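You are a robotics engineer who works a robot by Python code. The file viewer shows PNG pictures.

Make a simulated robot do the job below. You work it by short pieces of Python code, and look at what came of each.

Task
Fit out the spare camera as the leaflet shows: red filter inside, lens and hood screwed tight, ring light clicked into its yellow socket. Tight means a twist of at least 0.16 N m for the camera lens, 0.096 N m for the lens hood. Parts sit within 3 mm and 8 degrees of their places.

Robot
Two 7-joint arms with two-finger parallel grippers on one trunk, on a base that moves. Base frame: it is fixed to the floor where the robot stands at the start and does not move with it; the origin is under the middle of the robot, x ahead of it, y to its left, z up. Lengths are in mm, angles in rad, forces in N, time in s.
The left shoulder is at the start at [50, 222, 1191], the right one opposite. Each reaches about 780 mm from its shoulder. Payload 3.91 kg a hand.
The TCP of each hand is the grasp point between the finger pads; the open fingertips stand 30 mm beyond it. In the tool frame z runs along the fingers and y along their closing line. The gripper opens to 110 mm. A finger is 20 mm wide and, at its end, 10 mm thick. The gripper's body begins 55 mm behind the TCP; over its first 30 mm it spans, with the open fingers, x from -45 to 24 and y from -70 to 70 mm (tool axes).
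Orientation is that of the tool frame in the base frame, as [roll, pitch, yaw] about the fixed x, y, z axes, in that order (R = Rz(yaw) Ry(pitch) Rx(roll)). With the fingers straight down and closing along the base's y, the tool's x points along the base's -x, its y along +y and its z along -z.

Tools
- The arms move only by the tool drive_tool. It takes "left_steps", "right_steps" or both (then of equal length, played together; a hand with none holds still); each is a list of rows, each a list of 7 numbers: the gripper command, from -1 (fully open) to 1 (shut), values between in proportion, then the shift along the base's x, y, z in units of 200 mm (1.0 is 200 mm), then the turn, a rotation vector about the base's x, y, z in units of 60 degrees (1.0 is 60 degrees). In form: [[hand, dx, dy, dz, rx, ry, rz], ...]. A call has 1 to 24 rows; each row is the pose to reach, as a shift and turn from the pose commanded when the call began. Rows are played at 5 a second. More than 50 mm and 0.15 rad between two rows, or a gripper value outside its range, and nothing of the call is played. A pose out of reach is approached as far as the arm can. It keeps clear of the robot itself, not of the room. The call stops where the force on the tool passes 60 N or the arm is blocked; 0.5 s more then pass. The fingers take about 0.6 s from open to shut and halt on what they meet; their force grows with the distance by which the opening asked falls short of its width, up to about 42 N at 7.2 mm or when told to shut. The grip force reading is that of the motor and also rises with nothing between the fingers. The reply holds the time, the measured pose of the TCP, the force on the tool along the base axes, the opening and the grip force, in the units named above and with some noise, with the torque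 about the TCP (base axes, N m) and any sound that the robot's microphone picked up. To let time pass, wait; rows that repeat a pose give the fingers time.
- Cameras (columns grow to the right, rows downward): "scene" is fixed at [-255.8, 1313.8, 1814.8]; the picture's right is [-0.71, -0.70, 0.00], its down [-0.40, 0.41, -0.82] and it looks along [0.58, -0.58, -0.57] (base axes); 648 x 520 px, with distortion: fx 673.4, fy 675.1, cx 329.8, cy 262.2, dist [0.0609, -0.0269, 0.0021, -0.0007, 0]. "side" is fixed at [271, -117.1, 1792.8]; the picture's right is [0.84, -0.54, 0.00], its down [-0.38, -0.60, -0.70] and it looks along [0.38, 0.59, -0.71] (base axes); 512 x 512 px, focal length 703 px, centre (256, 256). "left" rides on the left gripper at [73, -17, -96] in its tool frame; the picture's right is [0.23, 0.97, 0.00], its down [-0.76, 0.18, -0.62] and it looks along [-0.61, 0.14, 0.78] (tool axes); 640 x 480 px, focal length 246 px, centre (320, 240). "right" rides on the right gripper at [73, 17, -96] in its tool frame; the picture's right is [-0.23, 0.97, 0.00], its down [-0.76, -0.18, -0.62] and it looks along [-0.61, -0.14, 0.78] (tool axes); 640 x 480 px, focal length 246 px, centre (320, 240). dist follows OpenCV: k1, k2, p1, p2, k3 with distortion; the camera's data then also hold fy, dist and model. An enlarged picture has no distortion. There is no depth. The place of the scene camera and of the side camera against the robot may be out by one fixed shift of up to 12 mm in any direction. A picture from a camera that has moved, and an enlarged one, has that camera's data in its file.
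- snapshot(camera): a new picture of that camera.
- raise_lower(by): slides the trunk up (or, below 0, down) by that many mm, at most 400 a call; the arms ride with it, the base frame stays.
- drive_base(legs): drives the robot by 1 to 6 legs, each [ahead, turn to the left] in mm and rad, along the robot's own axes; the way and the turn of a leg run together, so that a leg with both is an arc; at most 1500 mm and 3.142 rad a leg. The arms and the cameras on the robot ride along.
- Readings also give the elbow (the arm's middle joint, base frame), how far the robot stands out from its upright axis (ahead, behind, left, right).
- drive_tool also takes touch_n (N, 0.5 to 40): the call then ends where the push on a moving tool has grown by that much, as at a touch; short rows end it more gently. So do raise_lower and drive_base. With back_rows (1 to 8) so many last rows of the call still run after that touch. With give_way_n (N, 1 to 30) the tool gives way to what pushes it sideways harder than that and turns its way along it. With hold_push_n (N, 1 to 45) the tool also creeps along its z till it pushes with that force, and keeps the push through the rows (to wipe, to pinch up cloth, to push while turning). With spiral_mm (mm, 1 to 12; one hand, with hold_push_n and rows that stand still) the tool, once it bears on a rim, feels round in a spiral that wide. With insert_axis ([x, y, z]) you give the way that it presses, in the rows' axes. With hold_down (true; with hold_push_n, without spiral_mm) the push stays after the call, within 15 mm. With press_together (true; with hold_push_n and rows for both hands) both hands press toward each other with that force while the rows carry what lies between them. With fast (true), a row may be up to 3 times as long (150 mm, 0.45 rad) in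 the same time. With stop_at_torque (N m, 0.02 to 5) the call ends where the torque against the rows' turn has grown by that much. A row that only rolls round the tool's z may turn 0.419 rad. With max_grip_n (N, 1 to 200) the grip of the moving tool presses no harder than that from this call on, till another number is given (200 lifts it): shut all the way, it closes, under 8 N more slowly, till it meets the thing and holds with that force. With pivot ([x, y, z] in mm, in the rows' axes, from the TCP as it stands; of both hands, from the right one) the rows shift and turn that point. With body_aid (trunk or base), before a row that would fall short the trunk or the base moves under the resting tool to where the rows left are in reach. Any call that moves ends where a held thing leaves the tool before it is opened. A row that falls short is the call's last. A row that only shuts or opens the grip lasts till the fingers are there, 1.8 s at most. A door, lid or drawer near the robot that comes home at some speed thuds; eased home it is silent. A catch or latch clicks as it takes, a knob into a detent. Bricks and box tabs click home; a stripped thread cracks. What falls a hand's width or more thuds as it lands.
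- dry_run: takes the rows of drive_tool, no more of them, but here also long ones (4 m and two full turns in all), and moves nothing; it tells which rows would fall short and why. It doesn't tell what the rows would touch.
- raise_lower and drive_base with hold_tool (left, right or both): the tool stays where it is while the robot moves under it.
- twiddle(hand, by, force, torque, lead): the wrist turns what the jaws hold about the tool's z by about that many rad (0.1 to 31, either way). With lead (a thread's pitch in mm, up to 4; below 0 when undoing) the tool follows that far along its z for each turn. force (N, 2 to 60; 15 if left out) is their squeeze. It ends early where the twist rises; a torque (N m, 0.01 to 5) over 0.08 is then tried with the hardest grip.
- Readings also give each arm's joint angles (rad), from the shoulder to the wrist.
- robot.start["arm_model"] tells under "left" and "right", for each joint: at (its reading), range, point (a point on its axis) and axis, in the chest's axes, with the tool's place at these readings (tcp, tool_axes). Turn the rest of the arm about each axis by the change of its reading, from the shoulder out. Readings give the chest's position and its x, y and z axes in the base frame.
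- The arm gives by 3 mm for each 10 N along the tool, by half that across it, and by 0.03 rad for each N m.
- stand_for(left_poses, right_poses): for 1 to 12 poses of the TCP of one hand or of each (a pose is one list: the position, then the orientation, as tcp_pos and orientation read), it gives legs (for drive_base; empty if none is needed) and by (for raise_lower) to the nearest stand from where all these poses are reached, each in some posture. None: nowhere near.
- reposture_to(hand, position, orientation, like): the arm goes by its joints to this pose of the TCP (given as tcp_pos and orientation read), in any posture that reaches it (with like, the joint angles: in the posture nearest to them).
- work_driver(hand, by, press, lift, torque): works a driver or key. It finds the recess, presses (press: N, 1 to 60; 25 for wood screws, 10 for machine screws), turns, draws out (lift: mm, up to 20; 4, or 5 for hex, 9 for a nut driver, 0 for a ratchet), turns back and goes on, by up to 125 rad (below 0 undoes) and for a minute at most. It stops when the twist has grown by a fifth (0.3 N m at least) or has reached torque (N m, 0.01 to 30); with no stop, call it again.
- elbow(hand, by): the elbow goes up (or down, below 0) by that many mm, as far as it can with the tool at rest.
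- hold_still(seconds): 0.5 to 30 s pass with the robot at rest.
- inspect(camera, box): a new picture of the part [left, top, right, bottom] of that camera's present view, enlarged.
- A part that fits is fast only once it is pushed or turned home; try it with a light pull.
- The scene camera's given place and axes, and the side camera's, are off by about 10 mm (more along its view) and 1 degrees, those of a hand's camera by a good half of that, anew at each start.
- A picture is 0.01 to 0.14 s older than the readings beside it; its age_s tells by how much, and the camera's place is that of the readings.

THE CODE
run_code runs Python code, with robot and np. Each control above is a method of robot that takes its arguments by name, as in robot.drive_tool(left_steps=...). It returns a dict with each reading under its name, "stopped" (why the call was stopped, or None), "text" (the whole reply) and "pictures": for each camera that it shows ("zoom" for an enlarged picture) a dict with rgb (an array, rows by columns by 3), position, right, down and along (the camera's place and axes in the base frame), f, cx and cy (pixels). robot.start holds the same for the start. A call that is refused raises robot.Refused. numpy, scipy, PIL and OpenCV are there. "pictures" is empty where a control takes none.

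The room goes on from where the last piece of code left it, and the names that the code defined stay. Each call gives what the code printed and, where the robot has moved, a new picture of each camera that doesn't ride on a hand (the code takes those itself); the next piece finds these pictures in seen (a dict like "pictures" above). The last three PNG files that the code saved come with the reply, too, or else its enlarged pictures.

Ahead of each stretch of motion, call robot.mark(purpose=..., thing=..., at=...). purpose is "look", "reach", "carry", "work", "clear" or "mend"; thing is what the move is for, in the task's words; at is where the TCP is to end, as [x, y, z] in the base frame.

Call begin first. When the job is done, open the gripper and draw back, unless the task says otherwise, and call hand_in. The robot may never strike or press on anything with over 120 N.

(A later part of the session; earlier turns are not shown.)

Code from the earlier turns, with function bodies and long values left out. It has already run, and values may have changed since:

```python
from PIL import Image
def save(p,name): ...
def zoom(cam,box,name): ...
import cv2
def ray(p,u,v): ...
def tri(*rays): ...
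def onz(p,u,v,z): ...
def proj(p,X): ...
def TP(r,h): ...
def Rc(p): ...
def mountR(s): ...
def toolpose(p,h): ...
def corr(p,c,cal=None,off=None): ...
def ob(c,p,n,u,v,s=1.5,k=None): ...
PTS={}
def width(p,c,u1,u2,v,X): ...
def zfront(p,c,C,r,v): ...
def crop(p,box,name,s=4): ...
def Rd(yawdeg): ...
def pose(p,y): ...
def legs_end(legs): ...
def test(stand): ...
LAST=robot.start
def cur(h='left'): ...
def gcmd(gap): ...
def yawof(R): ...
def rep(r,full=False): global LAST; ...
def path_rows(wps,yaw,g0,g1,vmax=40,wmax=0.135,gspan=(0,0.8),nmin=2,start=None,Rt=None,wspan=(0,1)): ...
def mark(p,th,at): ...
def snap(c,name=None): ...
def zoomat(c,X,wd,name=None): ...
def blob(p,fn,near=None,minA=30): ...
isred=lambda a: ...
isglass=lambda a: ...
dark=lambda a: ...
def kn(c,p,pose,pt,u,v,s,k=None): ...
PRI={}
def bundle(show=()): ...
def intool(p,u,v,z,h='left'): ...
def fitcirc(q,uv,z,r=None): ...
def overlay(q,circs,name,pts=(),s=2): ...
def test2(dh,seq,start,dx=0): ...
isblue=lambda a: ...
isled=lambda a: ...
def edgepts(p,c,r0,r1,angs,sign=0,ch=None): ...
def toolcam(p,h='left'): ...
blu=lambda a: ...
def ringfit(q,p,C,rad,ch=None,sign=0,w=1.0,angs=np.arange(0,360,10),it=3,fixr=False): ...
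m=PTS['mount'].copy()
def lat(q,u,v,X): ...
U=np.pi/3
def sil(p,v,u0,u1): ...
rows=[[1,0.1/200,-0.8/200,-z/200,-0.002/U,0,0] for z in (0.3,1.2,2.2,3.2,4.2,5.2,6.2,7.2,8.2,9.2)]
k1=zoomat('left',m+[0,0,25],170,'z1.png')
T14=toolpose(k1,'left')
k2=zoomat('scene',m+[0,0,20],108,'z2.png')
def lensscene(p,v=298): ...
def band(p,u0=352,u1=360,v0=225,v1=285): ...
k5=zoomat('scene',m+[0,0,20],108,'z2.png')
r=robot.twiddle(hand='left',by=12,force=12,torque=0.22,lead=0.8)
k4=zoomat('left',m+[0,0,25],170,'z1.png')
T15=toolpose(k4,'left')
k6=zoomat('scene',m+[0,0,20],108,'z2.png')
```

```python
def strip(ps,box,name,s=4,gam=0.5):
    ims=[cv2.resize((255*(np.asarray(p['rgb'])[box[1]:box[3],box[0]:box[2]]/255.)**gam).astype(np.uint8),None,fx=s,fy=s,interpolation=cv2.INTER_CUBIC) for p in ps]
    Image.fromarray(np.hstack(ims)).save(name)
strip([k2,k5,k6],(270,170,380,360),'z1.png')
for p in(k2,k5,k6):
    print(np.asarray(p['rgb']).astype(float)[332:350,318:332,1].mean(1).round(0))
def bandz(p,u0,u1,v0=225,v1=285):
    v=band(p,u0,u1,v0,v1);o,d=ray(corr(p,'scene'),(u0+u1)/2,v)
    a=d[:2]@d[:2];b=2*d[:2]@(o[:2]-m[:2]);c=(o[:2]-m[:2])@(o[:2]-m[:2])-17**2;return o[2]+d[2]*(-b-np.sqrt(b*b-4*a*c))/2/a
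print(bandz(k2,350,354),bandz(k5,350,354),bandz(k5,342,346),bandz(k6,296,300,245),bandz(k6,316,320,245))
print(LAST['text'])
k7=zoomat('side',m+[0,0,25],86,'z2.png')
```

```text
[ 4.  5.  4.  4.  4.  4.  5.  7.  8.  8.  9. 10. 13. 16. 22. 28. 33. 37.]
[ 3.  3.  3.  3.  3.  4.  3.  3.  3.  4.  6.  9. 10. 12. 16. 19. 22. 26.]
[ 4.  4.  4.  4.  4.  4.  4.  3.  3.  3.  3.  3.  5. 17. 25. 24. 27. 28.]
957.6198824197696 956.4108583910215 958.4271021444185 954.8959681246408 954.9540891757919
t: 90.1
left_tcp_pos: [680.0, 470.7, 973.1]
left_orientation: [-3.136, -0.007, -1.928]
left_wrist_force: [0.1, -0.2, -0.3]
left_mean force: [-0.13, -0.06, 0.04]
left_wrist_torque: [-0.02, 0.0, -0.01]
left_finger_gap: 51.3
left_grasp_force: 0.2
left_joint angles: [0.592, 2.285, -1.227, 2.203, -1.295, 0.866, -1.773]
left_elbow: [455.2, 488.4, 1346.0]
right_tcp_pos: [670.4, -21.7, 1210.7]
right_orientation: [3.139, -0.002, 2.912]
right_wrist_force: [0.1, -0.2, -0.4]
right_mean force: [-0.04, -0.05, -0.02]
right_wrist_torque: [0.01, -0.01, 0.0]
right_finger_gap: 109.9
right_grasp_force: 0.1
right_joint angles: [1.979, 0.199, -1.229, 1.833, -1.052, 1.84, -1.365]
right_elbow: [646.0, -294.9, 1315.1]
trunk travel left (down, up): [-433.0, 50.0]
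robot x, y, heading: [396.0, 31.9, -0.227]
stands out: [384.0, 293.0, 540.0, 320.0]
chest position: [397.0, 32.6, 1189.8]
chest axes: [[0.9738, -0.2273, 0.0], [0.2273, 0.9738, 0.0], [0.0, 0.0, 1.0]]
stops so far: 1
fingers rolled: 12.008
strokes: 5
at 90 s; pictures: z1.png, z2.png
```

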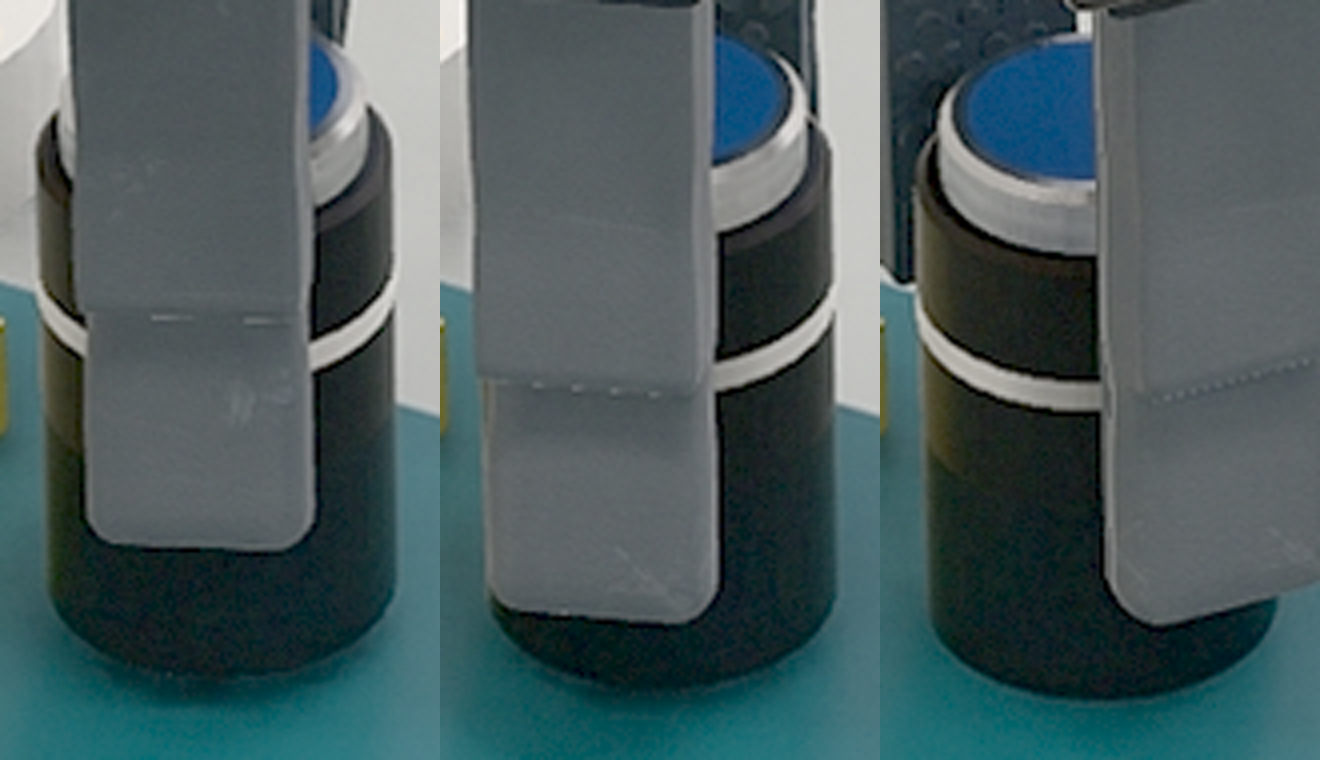

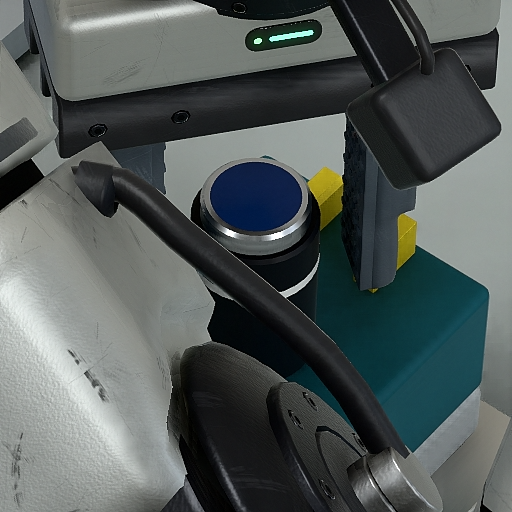

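```python
r=robot.twiddle(hand='left',by=8,force=12,torque=0.22,lead=0.8);rep(r,True)
k4=zoomat('left',m+[0,0,25],170,'z1.png');T15=toolpose(k4,'left')
k8=zoomat('scene',m+[0,0,20],108,'z2.png');print(T15[0],bandz(k8,296,300,245),bandz(k8,316,320,245),bandz(k8,350,354,245))
```

```text
t: 111.2
left_tcp_pos: [680.3, 470.8, 973.4]
left_orientation: [3.139, -0.013, -0.09]
left_wrist_force: [0.1, 0.4, 0.0]
left_mean force: [-0.28, 0.04, -0.1]
left_wrist_torque: [-0.05, 0.02, 0.0]
left_finger_gap: 51.3
left_grasp_force: 0.1
left_joint angles: [0.269, 2.384, -1.127, 2.211, -1.087, 0.618, -0.063]
left_elbow: [497.5, 458.7, 1391.4]
robot x, y, heading: [396.0, 31.9, -0.227]
chest position: [397.1, 32.6, 1189.8]
stops so far: 1
fingers rolled: 3.386
strokes: 4
stopped: the twist at the wrist rose to the torque asked for
[679.6  471.11 972.49] 954.3948171296245 954.4991239890546 954.4330121262245
at 111 s; pictures: scene, side, z1.png, z2.png
```

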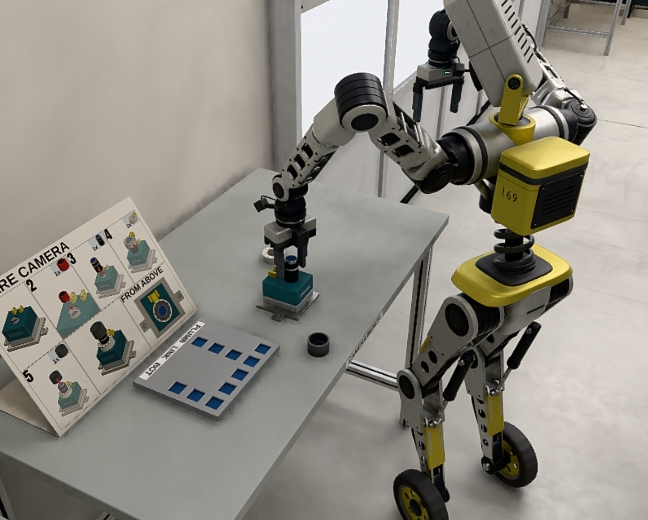

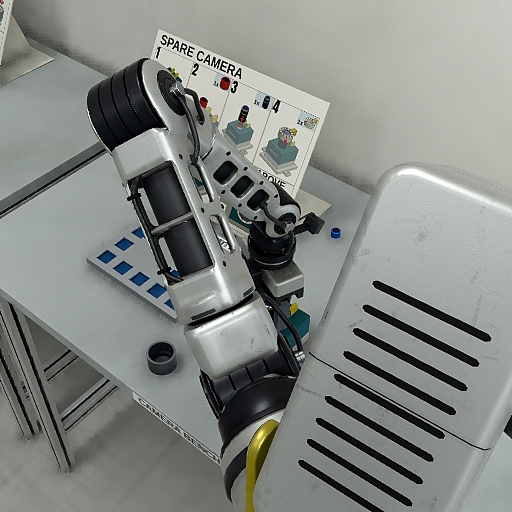

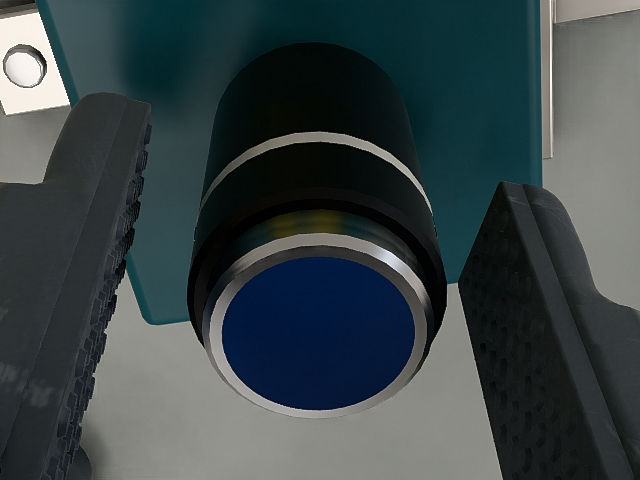

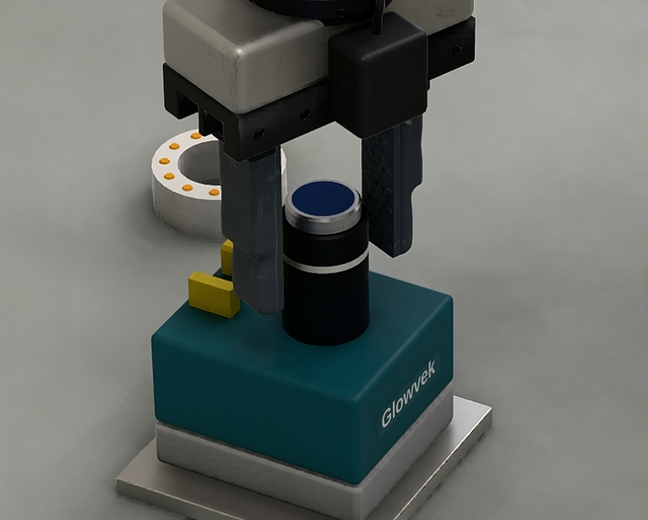

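```python
rg=PTS['ring'].copy();t,R=cur()
mark('reach','ring light',[rg[0],rg[1],883])
rows=path_rows([[t[0],t[1],1028],[t[0]+60,t[1]-33,1026],[rg[0],rg[1],955],[rg[0],rg[1],910]],118.5,gcmd(52),gcmd(78),vmax=32,wspan=(0.1,0.95));print(len(rows),robot.dry_run(left_steps=rows)['text'],np.array(rows)[:6,1:4]*200)
r=robot.drive_tool(left_steps=rows);rep(r);print(r['chest position'],r['left_joint angles'])
n1=zoomat('left',rg+[6,-11,0],240,'z1.png');T16=toolpose(n1,'left');PL16=cur();PRI['L16']=PL16[0]-T16[0]
n2=zoomat('scene',rg+[0,0,10],108,'z2.png')
def ringtool(p,z):
    qt=toolcam(p);b=[x[0] for x in blob(p,isled) if x[1][1]<45];c,er=fitcirc(qt,b,z-0.6)
    C=ringfit(qt,p,[c[0],c[1],z],17.6,None,1,w=1.5);print(len(b),c,round(er,2),C);return C[0]
C=ringtool(n1,PL16[0][2]-rg[2]);print(T16[0],T16[1]@C)
```

```text
12 every row is in reach [[  0.     0.     9.64]
 [  1.3   -0.71  28.82]
 [ 15.8   -8.69  50.61]
 [ 40.62 -22.37  52.52]
 [ 65.03 -35.96  45.3 ]
 [ 88.07 -48.9   33.61]]
t 114.0 tcp [849.2 374.6 909.1] yaw 118.3 z [-0.0009, -0.0016, -1.0] F [-0.8, 0.1, -0.6] T [-0.01, 0.01, -0.01] gap 76.1 gf 0.0 stop None {"left joints allow a turn about the tool's z of": [2.443, -4.189], 'stops so far': 1}
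[397.0, 32.7, 1190.2] [-0.682, 1.946, 0.126, 1.819, -1.389, 0.942, -0.501]
12 [-0.48 -1.29 23.31] 0.03 (array([-0.9 , -1.36, 40.31]), np.float64(17.72), 0.054)
[849.13 375.77 908.65] [  0.74   1.38 -40.31]
at 114 s; pictures: scene, side, z1.png, z2.png
```

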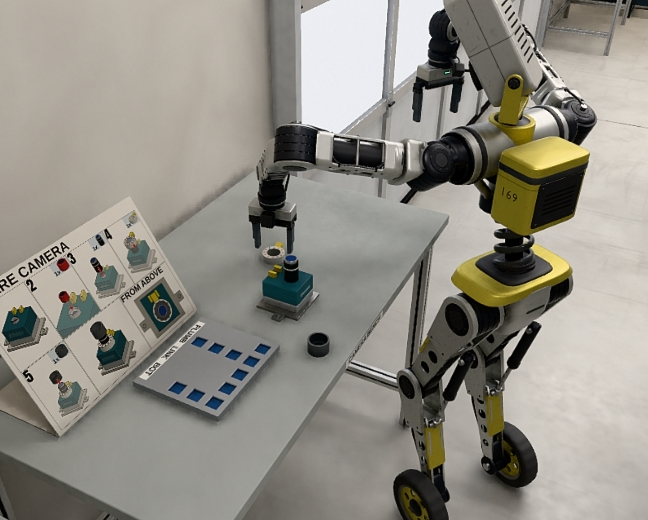

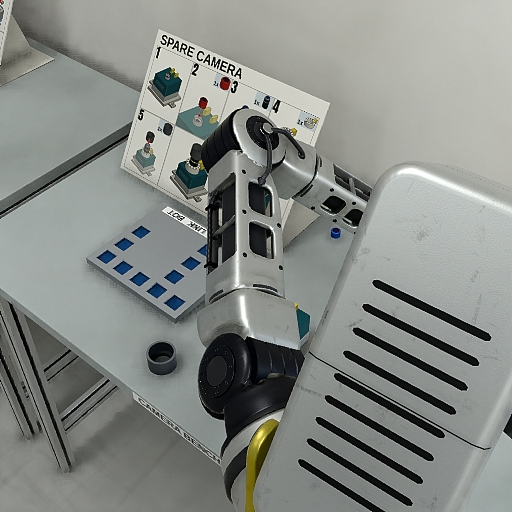

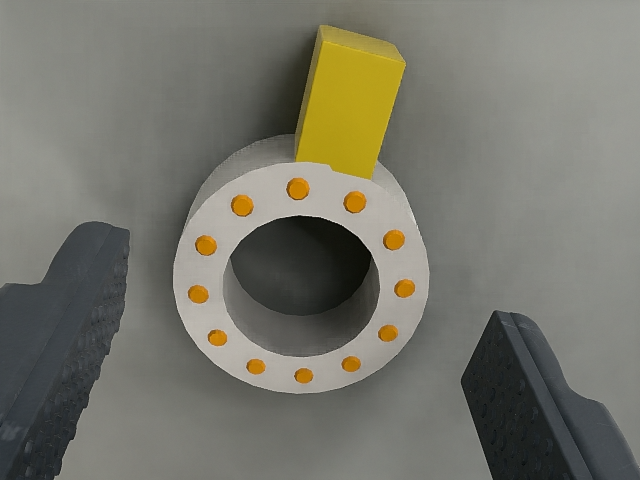

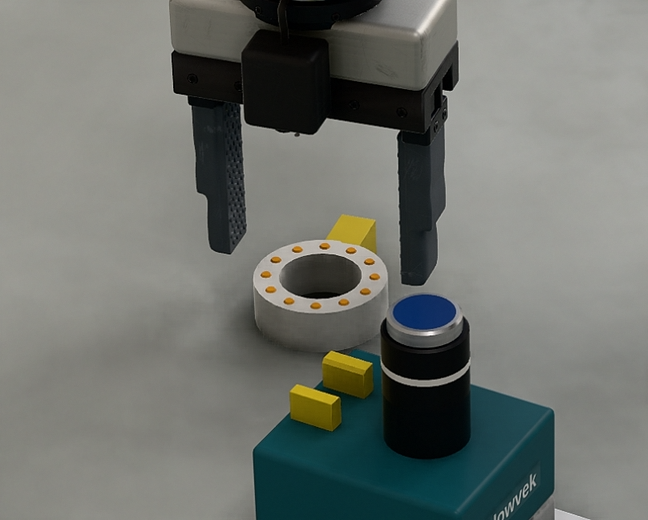

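```python
rows=[[gcmd(g),0.6/200,0.9/200,-z/200,0,0,0] for g,z in ((78,7),(74,18),(70,25.5))]
rows.append([1]+rows[-1][1:])
r=robot.drive_tool(left_steps=rows,max_grip_n=200);rep(r)
assert 52<r['left_finger_gap']<60
n3=zoomat('left',rg+[6,-11,0],240);PL17=cur();zr_=PL17[0][2]-rg[2];C=ringtool(n3,zr_)
mark('carry','ring light',[m[0],m[1],953])
rows=path_rows([[rg[0],rg[1],945],[m[0]+75,m[1]-42,1032],[m[0],m[1],1032],[m[0],m[1],1018]],197.7,1,1,vmax=32,start=PL17,wspan=(0.05,0.9));print(len(rows),robot.dry_run(left_steps=rows)['text'])
r=robot.drive_tool(left_steps=rows);rep(r);print(r['chest position'],r['left_joint angles'])
PL18=cur();n4=zoomat('left',PL18[0]+PL18[1]@[15,0,zr_],240,'z1.png');T18=toolpose(n4,'left')
n5=zoomat('scene',m+[0,0,40],108,'z2.png');n6=zoomat('left',[m[0],m[1],978],120,'z3.png');n7=zoomat('side',m+[0,0,45],86)
C=ringtool(n4,zr_);print(T18[0])
```

```text
t 115.9 tcp [850.7 376.9 882.8] yaw 118.4 z [-0.0036, -0.0008, -1.0] F [0.6, -0.2, 0.1] T [-0.03, 0.03, -0.01] gap 56.9 gf 42.5 stop None {"left joints allow a turn about the tool's z of": [2.443, -4.189], 'stops so far': 1}
10 [ 1.04  0.15 23.25] 0.18 (array([ 0.7 ,  0.01, 13.99]), np.float64(17.65), 0.038)
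15 every row is in reach
t 119.3 tcp [ 680.7  470.  1019.3] yaw 197.9 z [0.0008, -0.0025, -1.0] F [0.7, 0.1, -0.8] T [0.01, 0.03, 0.03] gap 56.9 gf 42.0 stop None {"left joints allow a turn about the tool's z of": [3.491, -2.793], 'stops so far': 1}
[397.1, 32.6, 1189.7] [0.506, 2.426, -1.094, 2.206, -1.086, 0.897, 0.342]
7 [ 0.87  0.33 23.38] 0.65 (array([ 0.66,  0.03, 13.99]), np.float64(17.66), 0.046)
[ 681.42  471.99 1019.4 ]
at 119 s; pictures: scene, side, z1.png, z2.png, z3.png
```

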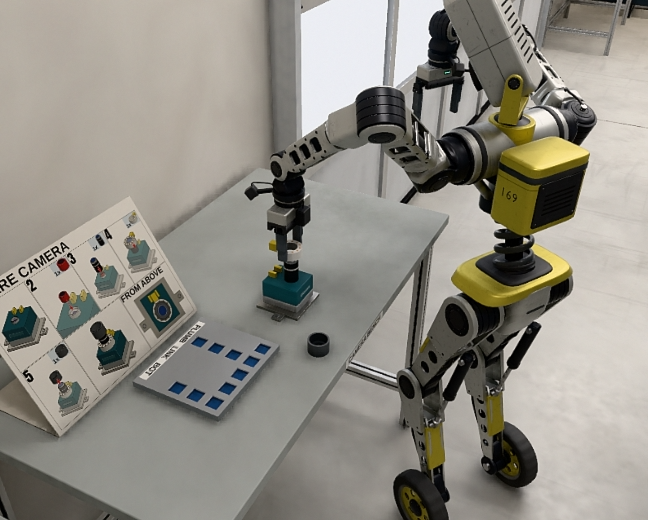

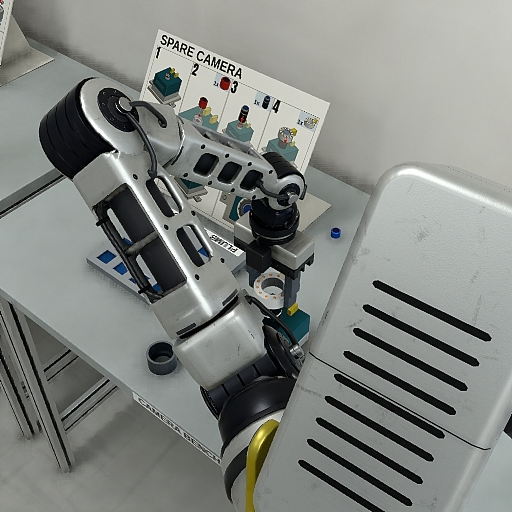

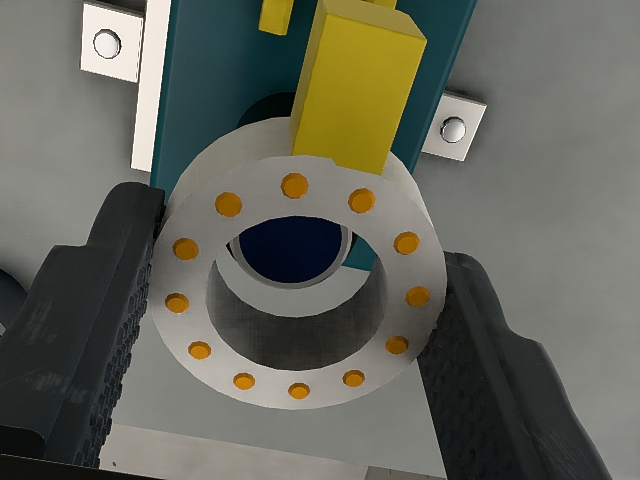

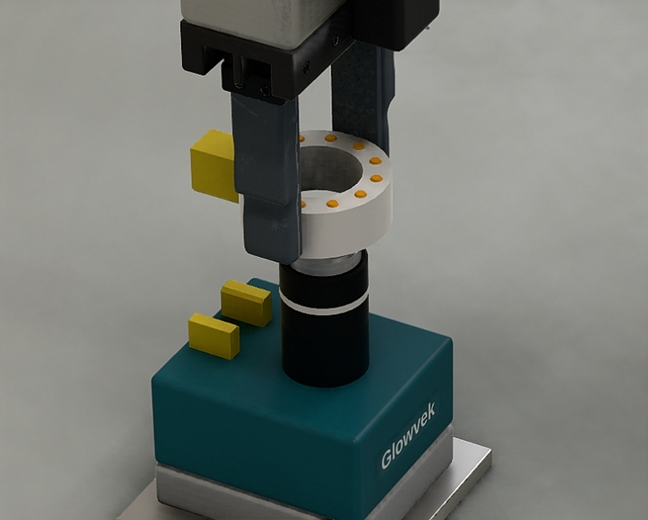

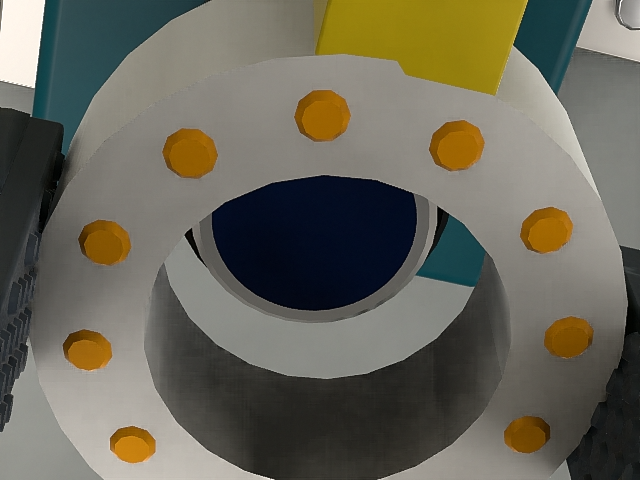

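```python
g=blob(n2,isblue,minA=300);print(g)
def zonaxis(p,c,u,v,xy):
    o,d=ray(corr(p,c),u,v);s=(np.array(xy[:2])-o[:2])@d[:2]/(d[:2]@d[:2]);return o+s*d
ltop=zonaxis(n2,'scene',*[x for x in g if 55<x[1][1]<70][0][0],m);print('lens top',ltop)
qt=toolcam(n6);zt=PL18[0][2]-ltop[2]
uv=[(212,215),(218,250),(240,284),(275,305),(315,310),(355,301),(390,275),(411,240),(416,205)]
c,er=fitcirc(qt,uv,zt);print(c,er)
Cl=ringfit(qt,n6,[c[0],c[1],zt],11.88,None,1,w=0.6,angs=np.arange(85,250,5));print(Cl)
off=T18[1]@(Cl[0]-np.array([C[0],C[1],33.5]));print('base offset',off)
qt=toolcam(n4)
A,Bq=onz(qt,327,12,zr_),onz(qt,427,41,zr_);v=(A+Bq)/2-C;print('plug',A,Bq,np.degrees(np.arctan2(v[1],v[0])))
zs=PL18[0][2]-859.5;a,b=onz(qt,106,43,zs),onz(qt,453,130,zs);print('screws',a,b,np.degrees(np.arctan2(*(b-a)[[1,0]]))-90)
qs=corr(n5,'scene');cr=ringfit(qs,n5,[*PL18[0][:2],PL18[0][2]-zr_],17.65,None,1,w=2.5,angs=np.arange(125,330,5));print(cr,np.array([0.67,0.74])@(ltop[:2]-cr[0][:2]),np.array([0.67,0.74])@off[:2])
n8=zoomat('left',(PTS['s2']+PTS['s8'])/2,130,'z1.png');save(n7,'z2.png')
```

```text
[(array([283.3, 450.6]), array([16.5, 65.4]), 113), (array([474.8, 446.5]), array([ 85.8, 148. ]), 51), (array([424.3, 312. ]), array([34.4, 62.1]), 89)]
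lens top [714.56 513.31 914.27]
[-33.55   7.37  17.08] 0.3774309431339127
(array([-34.56,   7.93, 105.08]), np.float64(12.25), 0.341)
base offset [-31.01 -18.46 -71.58]
plug [50.33 -7.87 13.99] [50.04  7.79 13.99] -0.08029490124266134
screws [ -1.25 -67.41 159.85] [ -1.53  64.52 159.85] 0.12135495736353619
(array([ 682.71,  470.65, 1005.36]), np.float64(17.92), 0.068) 52.90747726753644 -34.43736760783033
at 119 s; pictures: z1.png, z2.png
```

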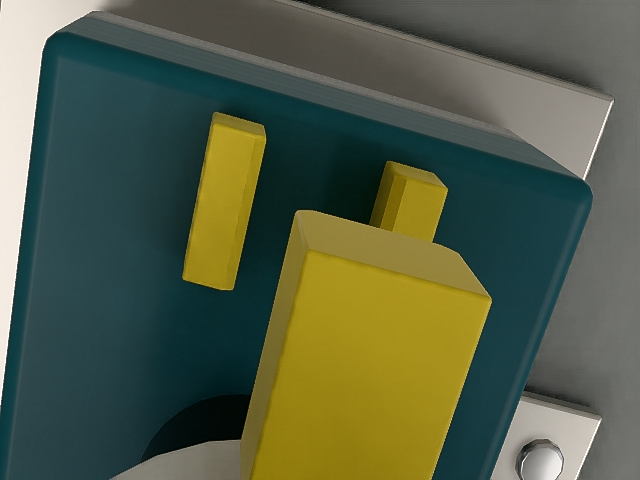

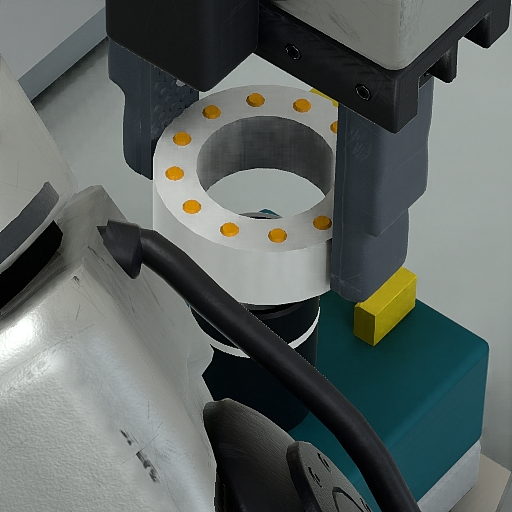

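```python
ltop=zonaxis(n2,'scene',424.3,312,m);print('lens top',ltop)
qt=toolcam(n6);zt=PL18[0][2]-ltop[2]
c,er=fitcirc(qt,uv,zt);print(c,er)
Cl=ringfit(qt,n6,[c[0],c[1],zt],11.88,None,1,w=0.6,angs=np.arange(85,250,5));print(Cl)
off=T18[1]@(Cl[0]-np.array([C[0],C[1],33.5]));print('base offset',off)
print(np.array([0.67,0.74])@(ltop[:2]-cr[0][:2]),np.array([0.67,0.74])@off[:2])
cs=ringfit(corr(n7,'side'),n7,[*PL18[0][:2],PL18[0][2]-zr_],17.65,None,1,w=2.5);cl=ringfit(corr(k7,'side'),k7,ltop+[0,0,0.5],11.88,blu,-1,w=2.5);print(cs,cl,cl[0]-cs[0])
```

```text
lens top [679.2  470.61 975.68]
[-2.13 -0.59 11.78] 0.26036690209035207
(array([-2.11, -0.44, 43.66]), np.float64(11.85), 0.019)
base offset [ -2.76  -0.43 -10.17]
-2.3800642866395902 -2.165100130197585
(array([ 681.97,  471.29, 1005.36]), np.float64(17.79), 0.04) (array([678.97, 470.35, 976.18]), np.float64(11.86), 0.054) [ -3.    -0.95 -29.18]
at 119 s; pictures: none, as the robot has not moved
```

```python
rows=[[1,-2.5/200,-0.5/200,-z/200,0,0,0] for z in (3,8,12,16,20,25,30,35,40,45,50)]
r=robot.drive_tool(left_steps=rows,touch_n=6);rep(r)
PL19=cur();o1=zoomat('left',PL19[0]+PL19[1]@[25,0,zr_+5],240,'z1.png');T19=toolpose(o1,'left')
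o2=zoomat('scene',m+[0,0,20],108,'z2.png');o3=zoomat('left',(PTS['s2']+PTS['s8'])/2,130,'z3.png');print(T19[0])
```

```text
t 121.0 tcp [ 676.1  469.6 1003.5] yaw 197.6 z [0.0039, -0.0025, -1.0] F [0.0, -0.2, 1.5] T [-0.02, -0.04, -0.03] gap 56.9 gf 42.3 stop stopped in row 6 (left hand): the force on the tool changed by as much as was asked; the commanded pose now lies on the row's line, as far along as the tool got {"left joints allow a turn about the tool's z of": [3.491, -2.967], 'stops so far': 1, 'stopped in row 6 (left hand)': "the force on the tool changed by as much as was asked; the commanded pose now lies on the row's line, as far along as the tool got"}
[ 675.74  469.55 1003.03]
at 121 s; pictures: scene, side, z1.png, z2.png, z3.png
```

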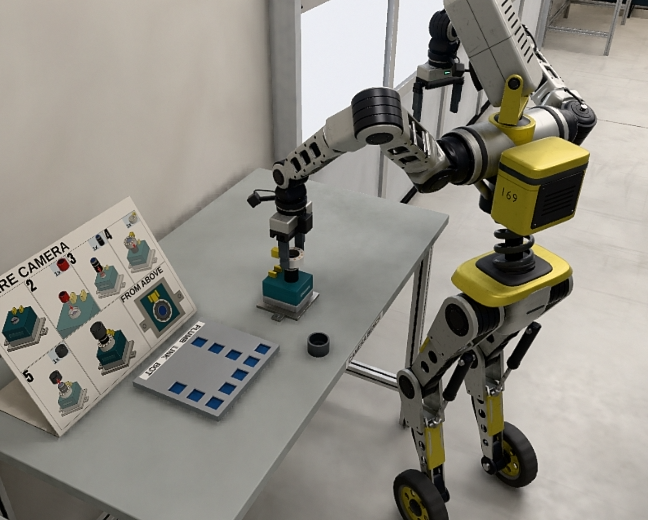

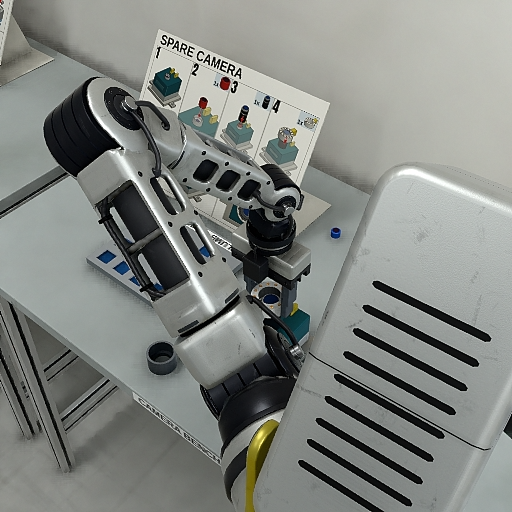

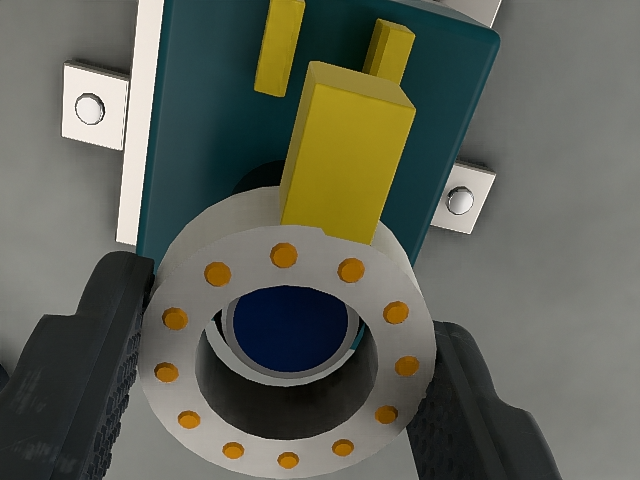

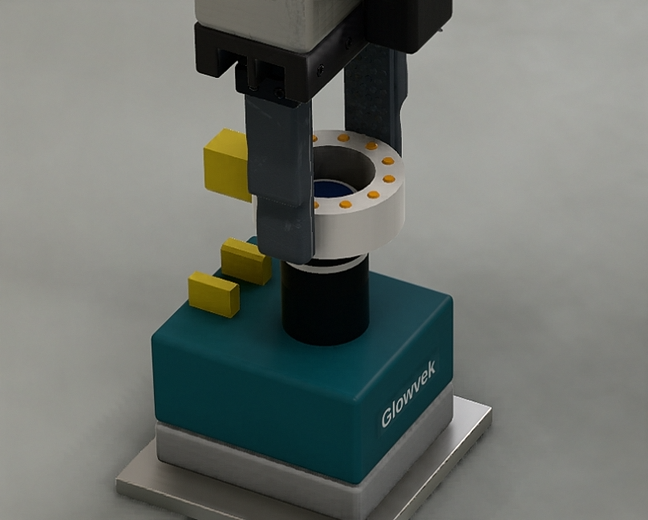

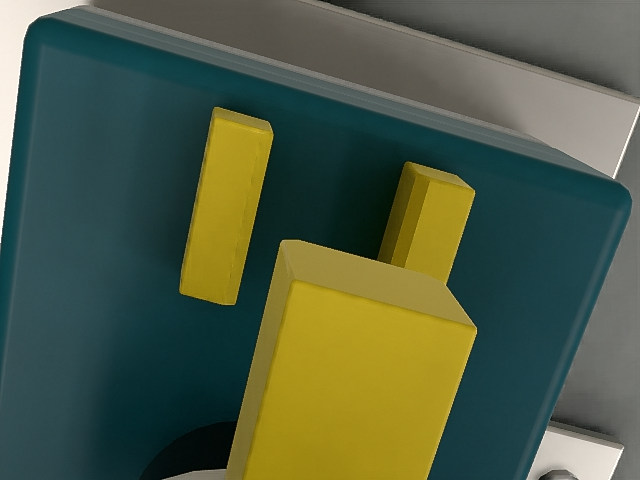

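```python
o4=zoomat('left',[m[0],m[1],978],120)
Cl=ringfit(toolcam(o4),o4,[3,0,PL19[0][2]-ltop[2]],11.88,None,1,w=1.2,angs=np.arange(85,250,5));C2=ringfit(toolcam(o1),o1,C,17.65,None,1,w=1.5)
off=T19[1]@(Cl[0]-np.array([C[0],C[1],Cl[0][2]]));print(Cl,C2,off)
d=off[:2]*0.7;assert np.linalg.norm(d)<3
rows=[[1,d[0]/200,d[1]/200,-z/200,0,0,0] for z in (-0.5,1,3,6,10,15,20,25,30,34)]
r=robot.drive_tool(left_steps=[[float(v) for v in x] for x in rows],touch_n=6);rep(r)
PL20=cur();o1=zoomat('left',PL20[0]+PL20[1]@[25,0,zr_+5],240,'z1.png');T20=toolpose(o1,'left')
o2=zoomat('scene',m+[0,0,20],108,'z2.png');o3=zoomat('left',(PTS['s2']+PTS['s8'])/2,130,'z3.png');print(T20[0])
```

```text
(array([ 3.12,  0.49, 27.58]), np.float64(11.9), 0.007) (array([ 0.64,  0.03, 13.99]), np.float64(17.65), 0.053) [2.48 0.31 0.01]
t 123.5 tcp [680.3 470.  969.8] yaw 197.6 z [0.0039, -0.0025, -1.0] F [-1.2, 0.0, 0.1] T [0.01, 0.01, -0.03] gap 56.9 gf 41.7 stop None {"left joints allow a turn about the tool's z of": [3.491, -3.316], 'stops so far': 1}
[679.89 468.71 970.12]
at 124 s; pictures: scene, side, z1.png, z2.png, z3.png
```

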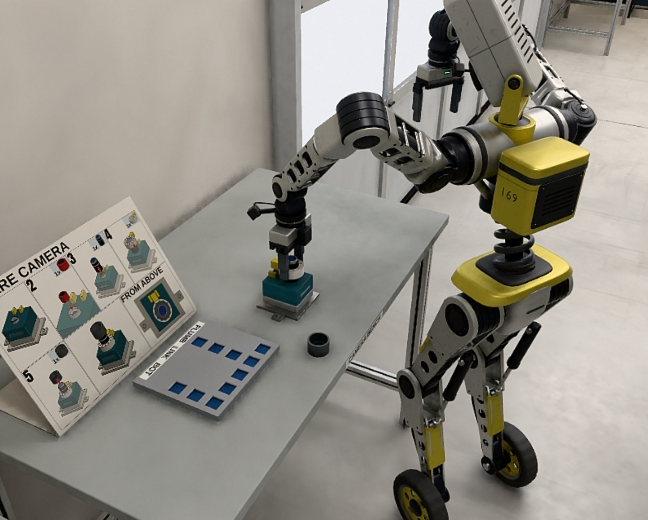

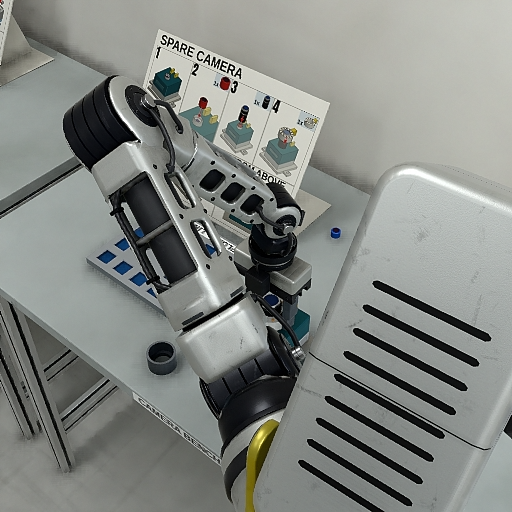

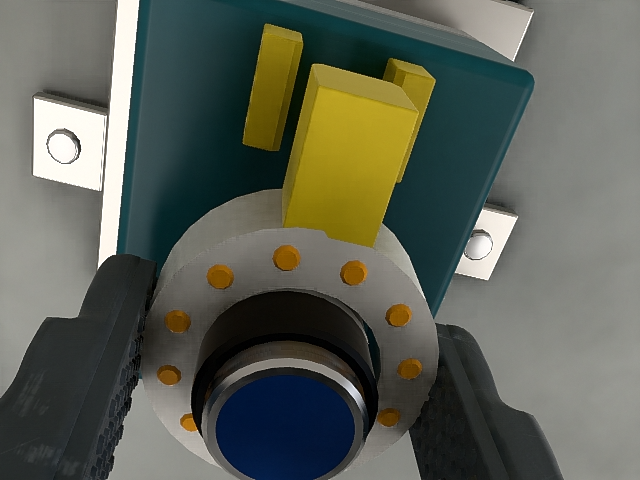

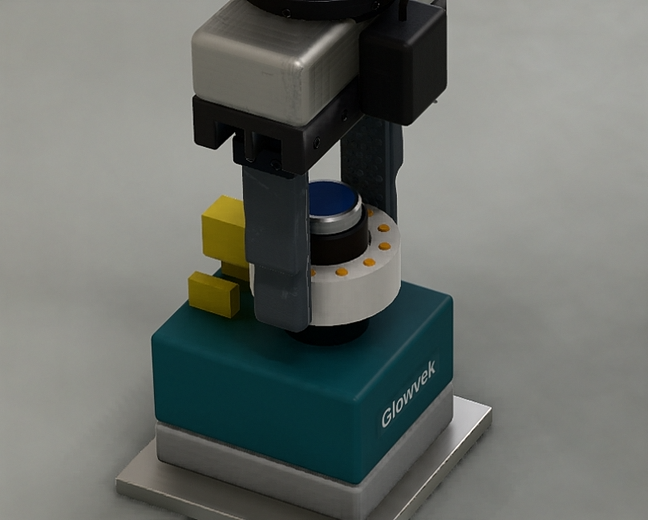

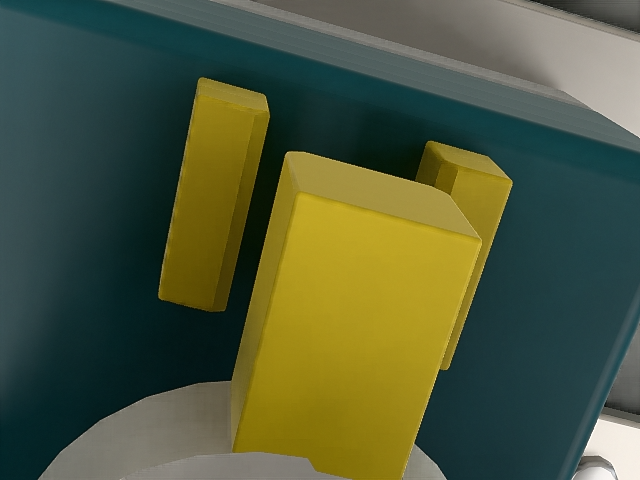

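```python
qt=toolcam(o3);zs=PL20[0][2]-931.3
for n,uv,z in [('L out far',(196,94),zs),('L out near',(159,298),zs),('L in far',(259,110),zs),('L in near',(212,311),zs),('R out far',(513,181),zs),('R out near',(447,370),zs),('R in far',(457,165),zs),('plug L',(299,192),zr_),('plug R',(481,238),zr_),('plug Lb',(285,151),zr_+19.5),('plug Rb',(449,192),zr_+19.5)]: print(n,onz(qt,*uv,z))
print(ringfit(toolcam(o1),o1,[0,0,PL20[0][2]-ltop[2]],11.88,blu,-1,w=2,angs=np.arange(-110,90,5)))
```

```text
L out far [ 51.78 -17.02  38.66]
L out near [ 33.16 -16.75  38.66]
L in far [ 51.89 -10.93  38.66]
L in near [ 33.19 -11.13  38.66]
R out far [51.82 14.75 38.66]
R out near [33.16 14.71 38.66]
R in far [51.87  8.94 38.66]
plug L [50.1  -7.78 13.99]
plug R [50.29  7.58 13.99]
plug Lb [49.88 -8.04 33.49]
plug Rb [50.17  7.92 33.49]
(array([ 0.97, -0.97, -5.73]), np.float64(11.72), 0.025)
at 124 s; pictures: none, as the robot has not moved
```

```python
mark('work','ring light',[m[0],m[1],953])
rows=[[1,-0.2/200,0.55/200,-z/200,0,0,0] for z in (2,5,8,11,13,15,16.5,18,19.5,21,22.5,24)]
r=robot.drive_tool(left_steps=rows,touch_n=20);rep(r,True)
PL21=cur();o5=zoomat('left',PL21[0]+PL21[1]@[25,0,zr_+5],240,'z1.png');T21=toolpose(o5,'left')
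o6=zoomat('scene',m+[0,0,20],108,'z2.png');print(T21[0])
```

```text
t: 126.9
left_tcp_pos: [679.2, 470.6, 952.7]
left_orientation: [3.138, -0.001, 0.309]
left_wrist_force: [-1.5, -0.3, 3.1]
left_wrist_torque: [0.01, 0.0, -0.01]
left_finger_gap: 56.9
left_grasp_force: 42.4
left_joint angles: [0.391, 2.281, -1.192, 2.201, -1.271, 0.695, 0.468]
left_elbow: [489.9, 482.8, 1360.8]
left joints allow a turn about the tool's z of: [3.491, -3.665]
robot x, y, heading: [396.0, 31.9, -0.227]
chest position: [395.6, 30.5, 1190.3]
heard: snap
stops so far: 1
stopped in row 12 (left hand): the force on the tool changed by as much as was asked; the commanded pose now lies on the row's line, as far along as the tool got
[679.3  469.7  953.32]
at 127 s; pictures: scene, side, z1.png, z2.png
```

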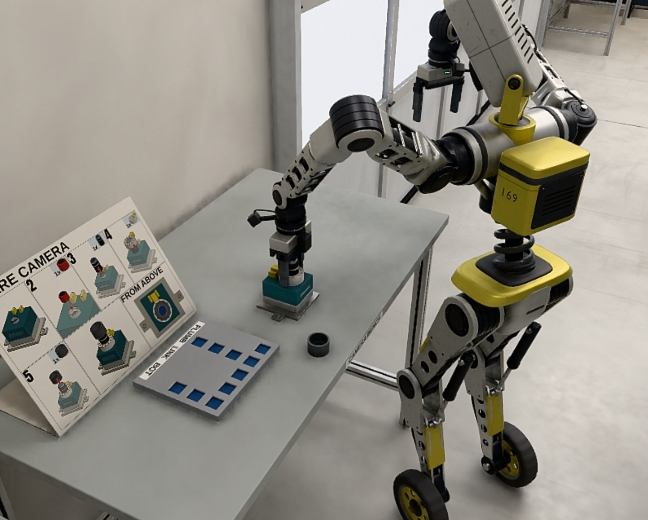

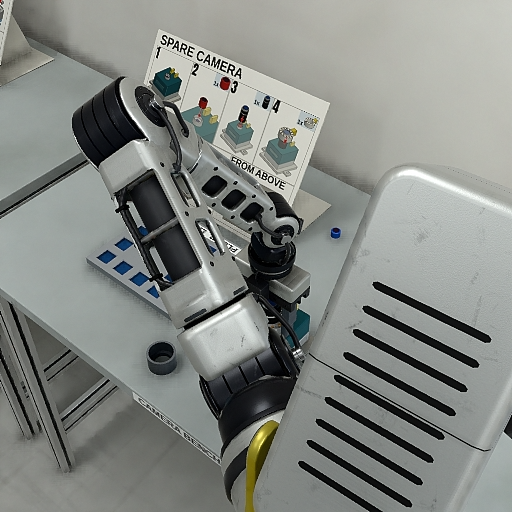

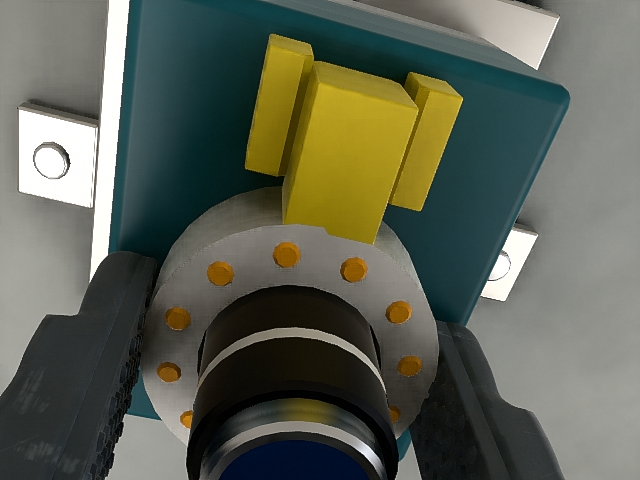

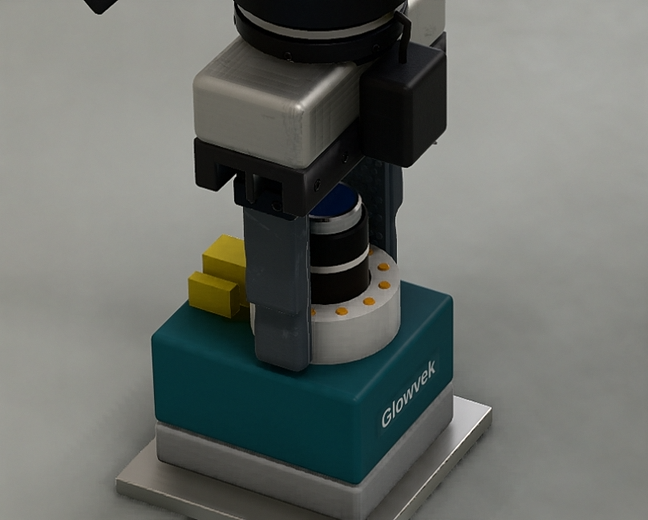

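```python
r=robot.drive_tool(left_steps=[[1,0,0,z/200,0,0,0] for z in (1.2,2.2,2.2,2.2)]);rep(r)
o7=zoomat('scene',m+[0,0,20],108,'z1.png')
print([b[0] for b in blob(o6,isled)],[b[0] for b in blob(o7,isled)],sep='\n')
```

```text
t 127.7 tcp [679.2 470.5 952.7] yaw 197.7 z [0.002, -0.0031, -1.0] F [1.9, 0.9, -2.4] T [0.04, -0.05, 0.01] gap 56.9 gf 41.8 stop None {'left_mean force': [1.25, 1.39, -3.6], 'right_mean force': [-0.34, 0.23, -0.23], "left joints allow a turn about the tool's z of": [3.491, -3.665], 'stops so far': 1}
[]
[]
at 128 s; pictures: scene, side, z1.png
```

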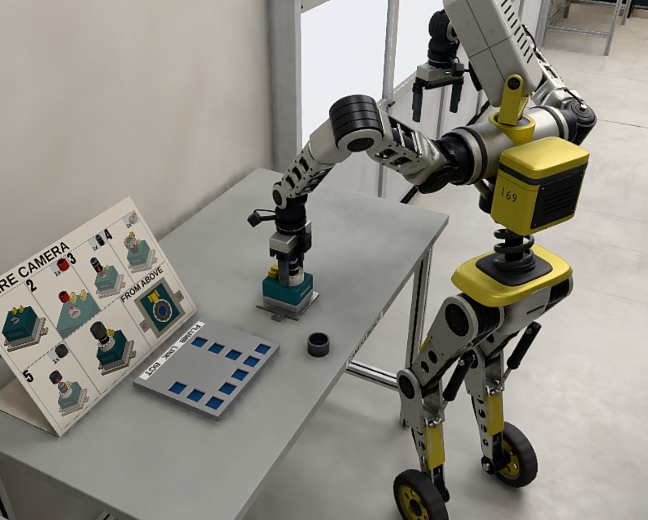

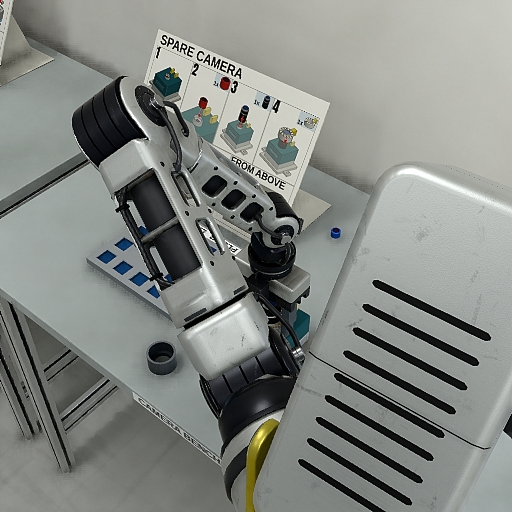

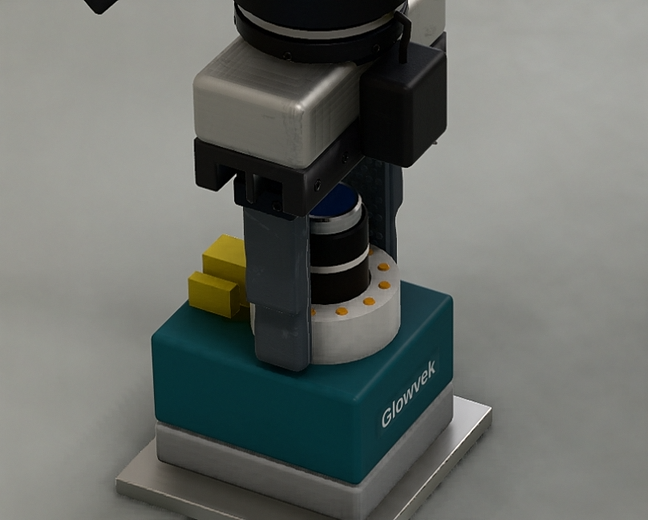

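```python
hd=PTS['hood'].copy();t,R=cur();tc=np.array([678.4,470.7,t[2]+1.2])
rows=[[gcmd(70),0,0,-1.2/200,0,0,0]]+path_rows([[tc[0],tc[1],1024],[tc[0]-60,tc[1]+27,1022],[hd[0],hd[1],960],[hd[0],hd[1],920]],200,gcmd(70),gcmd(70),vmax=30,wspan=(0.2,0.95),start=(tc,R))
back=[[1,*map(float,(np.array(p)-tc)/200),0,0,(y-197.7)/60] for p,y in (([hd[0],hd[1],887],200),([hd[0],hd[1],950],200),([m[0]-70,m[1]+32,1030],215),([m[0],m[1],1030],222),([m[0],m[1],1005],222))]
dr=robot.dry_run(left_steps=rows+back)['text'];print(len(rows),dr)
assert dr.startswith('every')
mark('reach','lens hood',[hd[0],hd[1],887])
r=robot.drive_tool(left_steps=rows);rep(r);print(r['chest position'],r['left_joint angles'])
PL22=cur();p1=zoomat('left',hd,170,'z1.png');T22=toolpose(p1,'left')
p2=zoomat('scene',hd,108,'z2.png');p3=zoomat('scene',m+[0,0,20],108,'z3.png')
Ch=ringfit(toolcam(p1),p1,[0,0,PL22[0][2]-hd[2]],20.4,None,1,w=3.2);print(T22[0],Ch,T22[1]@Ch[0])
```

```text
13 left hand would fall short: row 8, 9, 10, 11, 12, 13, 16, 17, 18 (row 8: joint 2 at its end (1 is at the shoulder); short by 15.0 mm and 0.0 rad; another posture of the arm reaches the last pose; with body_aid the robot looks for a place from which the rows are in reach)
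Traceback (most recent call last):
  File "code55", line 6, in <module>
    assert dr.startswith('every')
           ~~~~~~~~~~~~~^^^^^^^^^
AssertionError
at 128 s; pictures: scene, side
```

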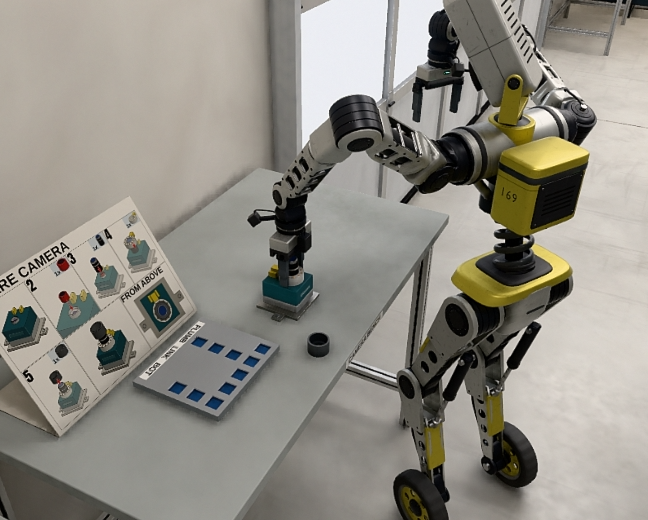

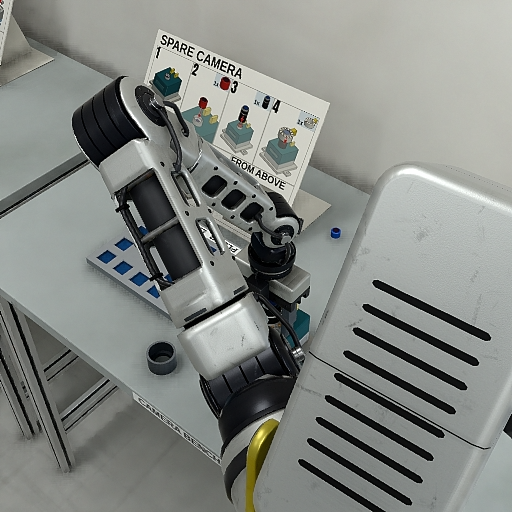

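```python
def hoodplan(via,yw,yend=222):
    rows=[[gcmd(70),0,0,-1.2/200,0,0,0]]+path_rows([[tc[0],tc[1],1024],[via[0],via[1],1010],[hd[0],hd[1],950],[hd[0],hd[1],920]],yw,gcmd(70),gcmd(70),vmax=32,wspan=(0.2,0.95),start=(tc,R))
    back=[[1,*map(float,(np.array(p)-tc)/200),0,0,(y-197.7)/60] for p,y in (([hd[0],hd[1],887],yw),([hd[0],hd[1],930],yw),([(hd[0]+via[0])/2,(hd[1]+via[1])/2,970],0.75*yw+0.25*yend),([via[0],via[1],1015],(yw+yend)/2),([m[0],m[1],1028],yend),([m[0],m[1],1005],yend))]
    return rows,back
for via in ((620,497),(620,530),(625,555)):
    for yw in (140,160,180,200,230):
        a,b=hoodplan(via,yw);print(via,yw,len(a),robot.dry_run(left_steps=(a+b)[:24])['text'][:150])
```

```text
(620, 497) 140 13 left hand would fall short: row 8, 9, 10 (row 8: joint 2 at its end (1 is at the shoulder); short by 6.0 mm and 0.035 rad; another posture of the arm 
(620, 497) 160 12 left hand would fall short: row 8, 9 (row 8: joint 2 at its end (1 is at the shoulder); short by 20.0 mm and 0.07 rad; another posture of the arm reac
(620, 497) 180 12 left hand would fall short: row 8, 9 (row 8: joint 2 at its end (1 is at the shoulder); short by 20.0 mm and 0.035 rad; another posture of the arm rea
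(620, 497) 200 12 left hand would fall short: row 8, 9 (row 8: joint 2 at its end (1 is at the shoulder); short by 20.0 mm and 0.0 rad; another posture of the arm reach
(620, 497) 230 12 left hand would fall short: row 8, 9 (row 8: joint 2 at its end (1 is at the shoulder); short by 20.0 mm and 0.052 rad; another posture of the arm rea
(620, 530) 140 13 every row is in reach
(620, 530) 160 12 every row is in reach
(620, 530) 180 12 every row is in reach
(620, 530) 200 12 every row is in reach
(620, 530) 230 12 every row is in reach
(625, 555) 140 13 every row is in reach
(625, 555) 160 12 every row is in reach
(625, 555) 180 12 every row is in reach
(625, 555) 200 12 every row is in reach
(625, 555) 230 12 every row is in reach
at 128 s; pictures: scene, side
```

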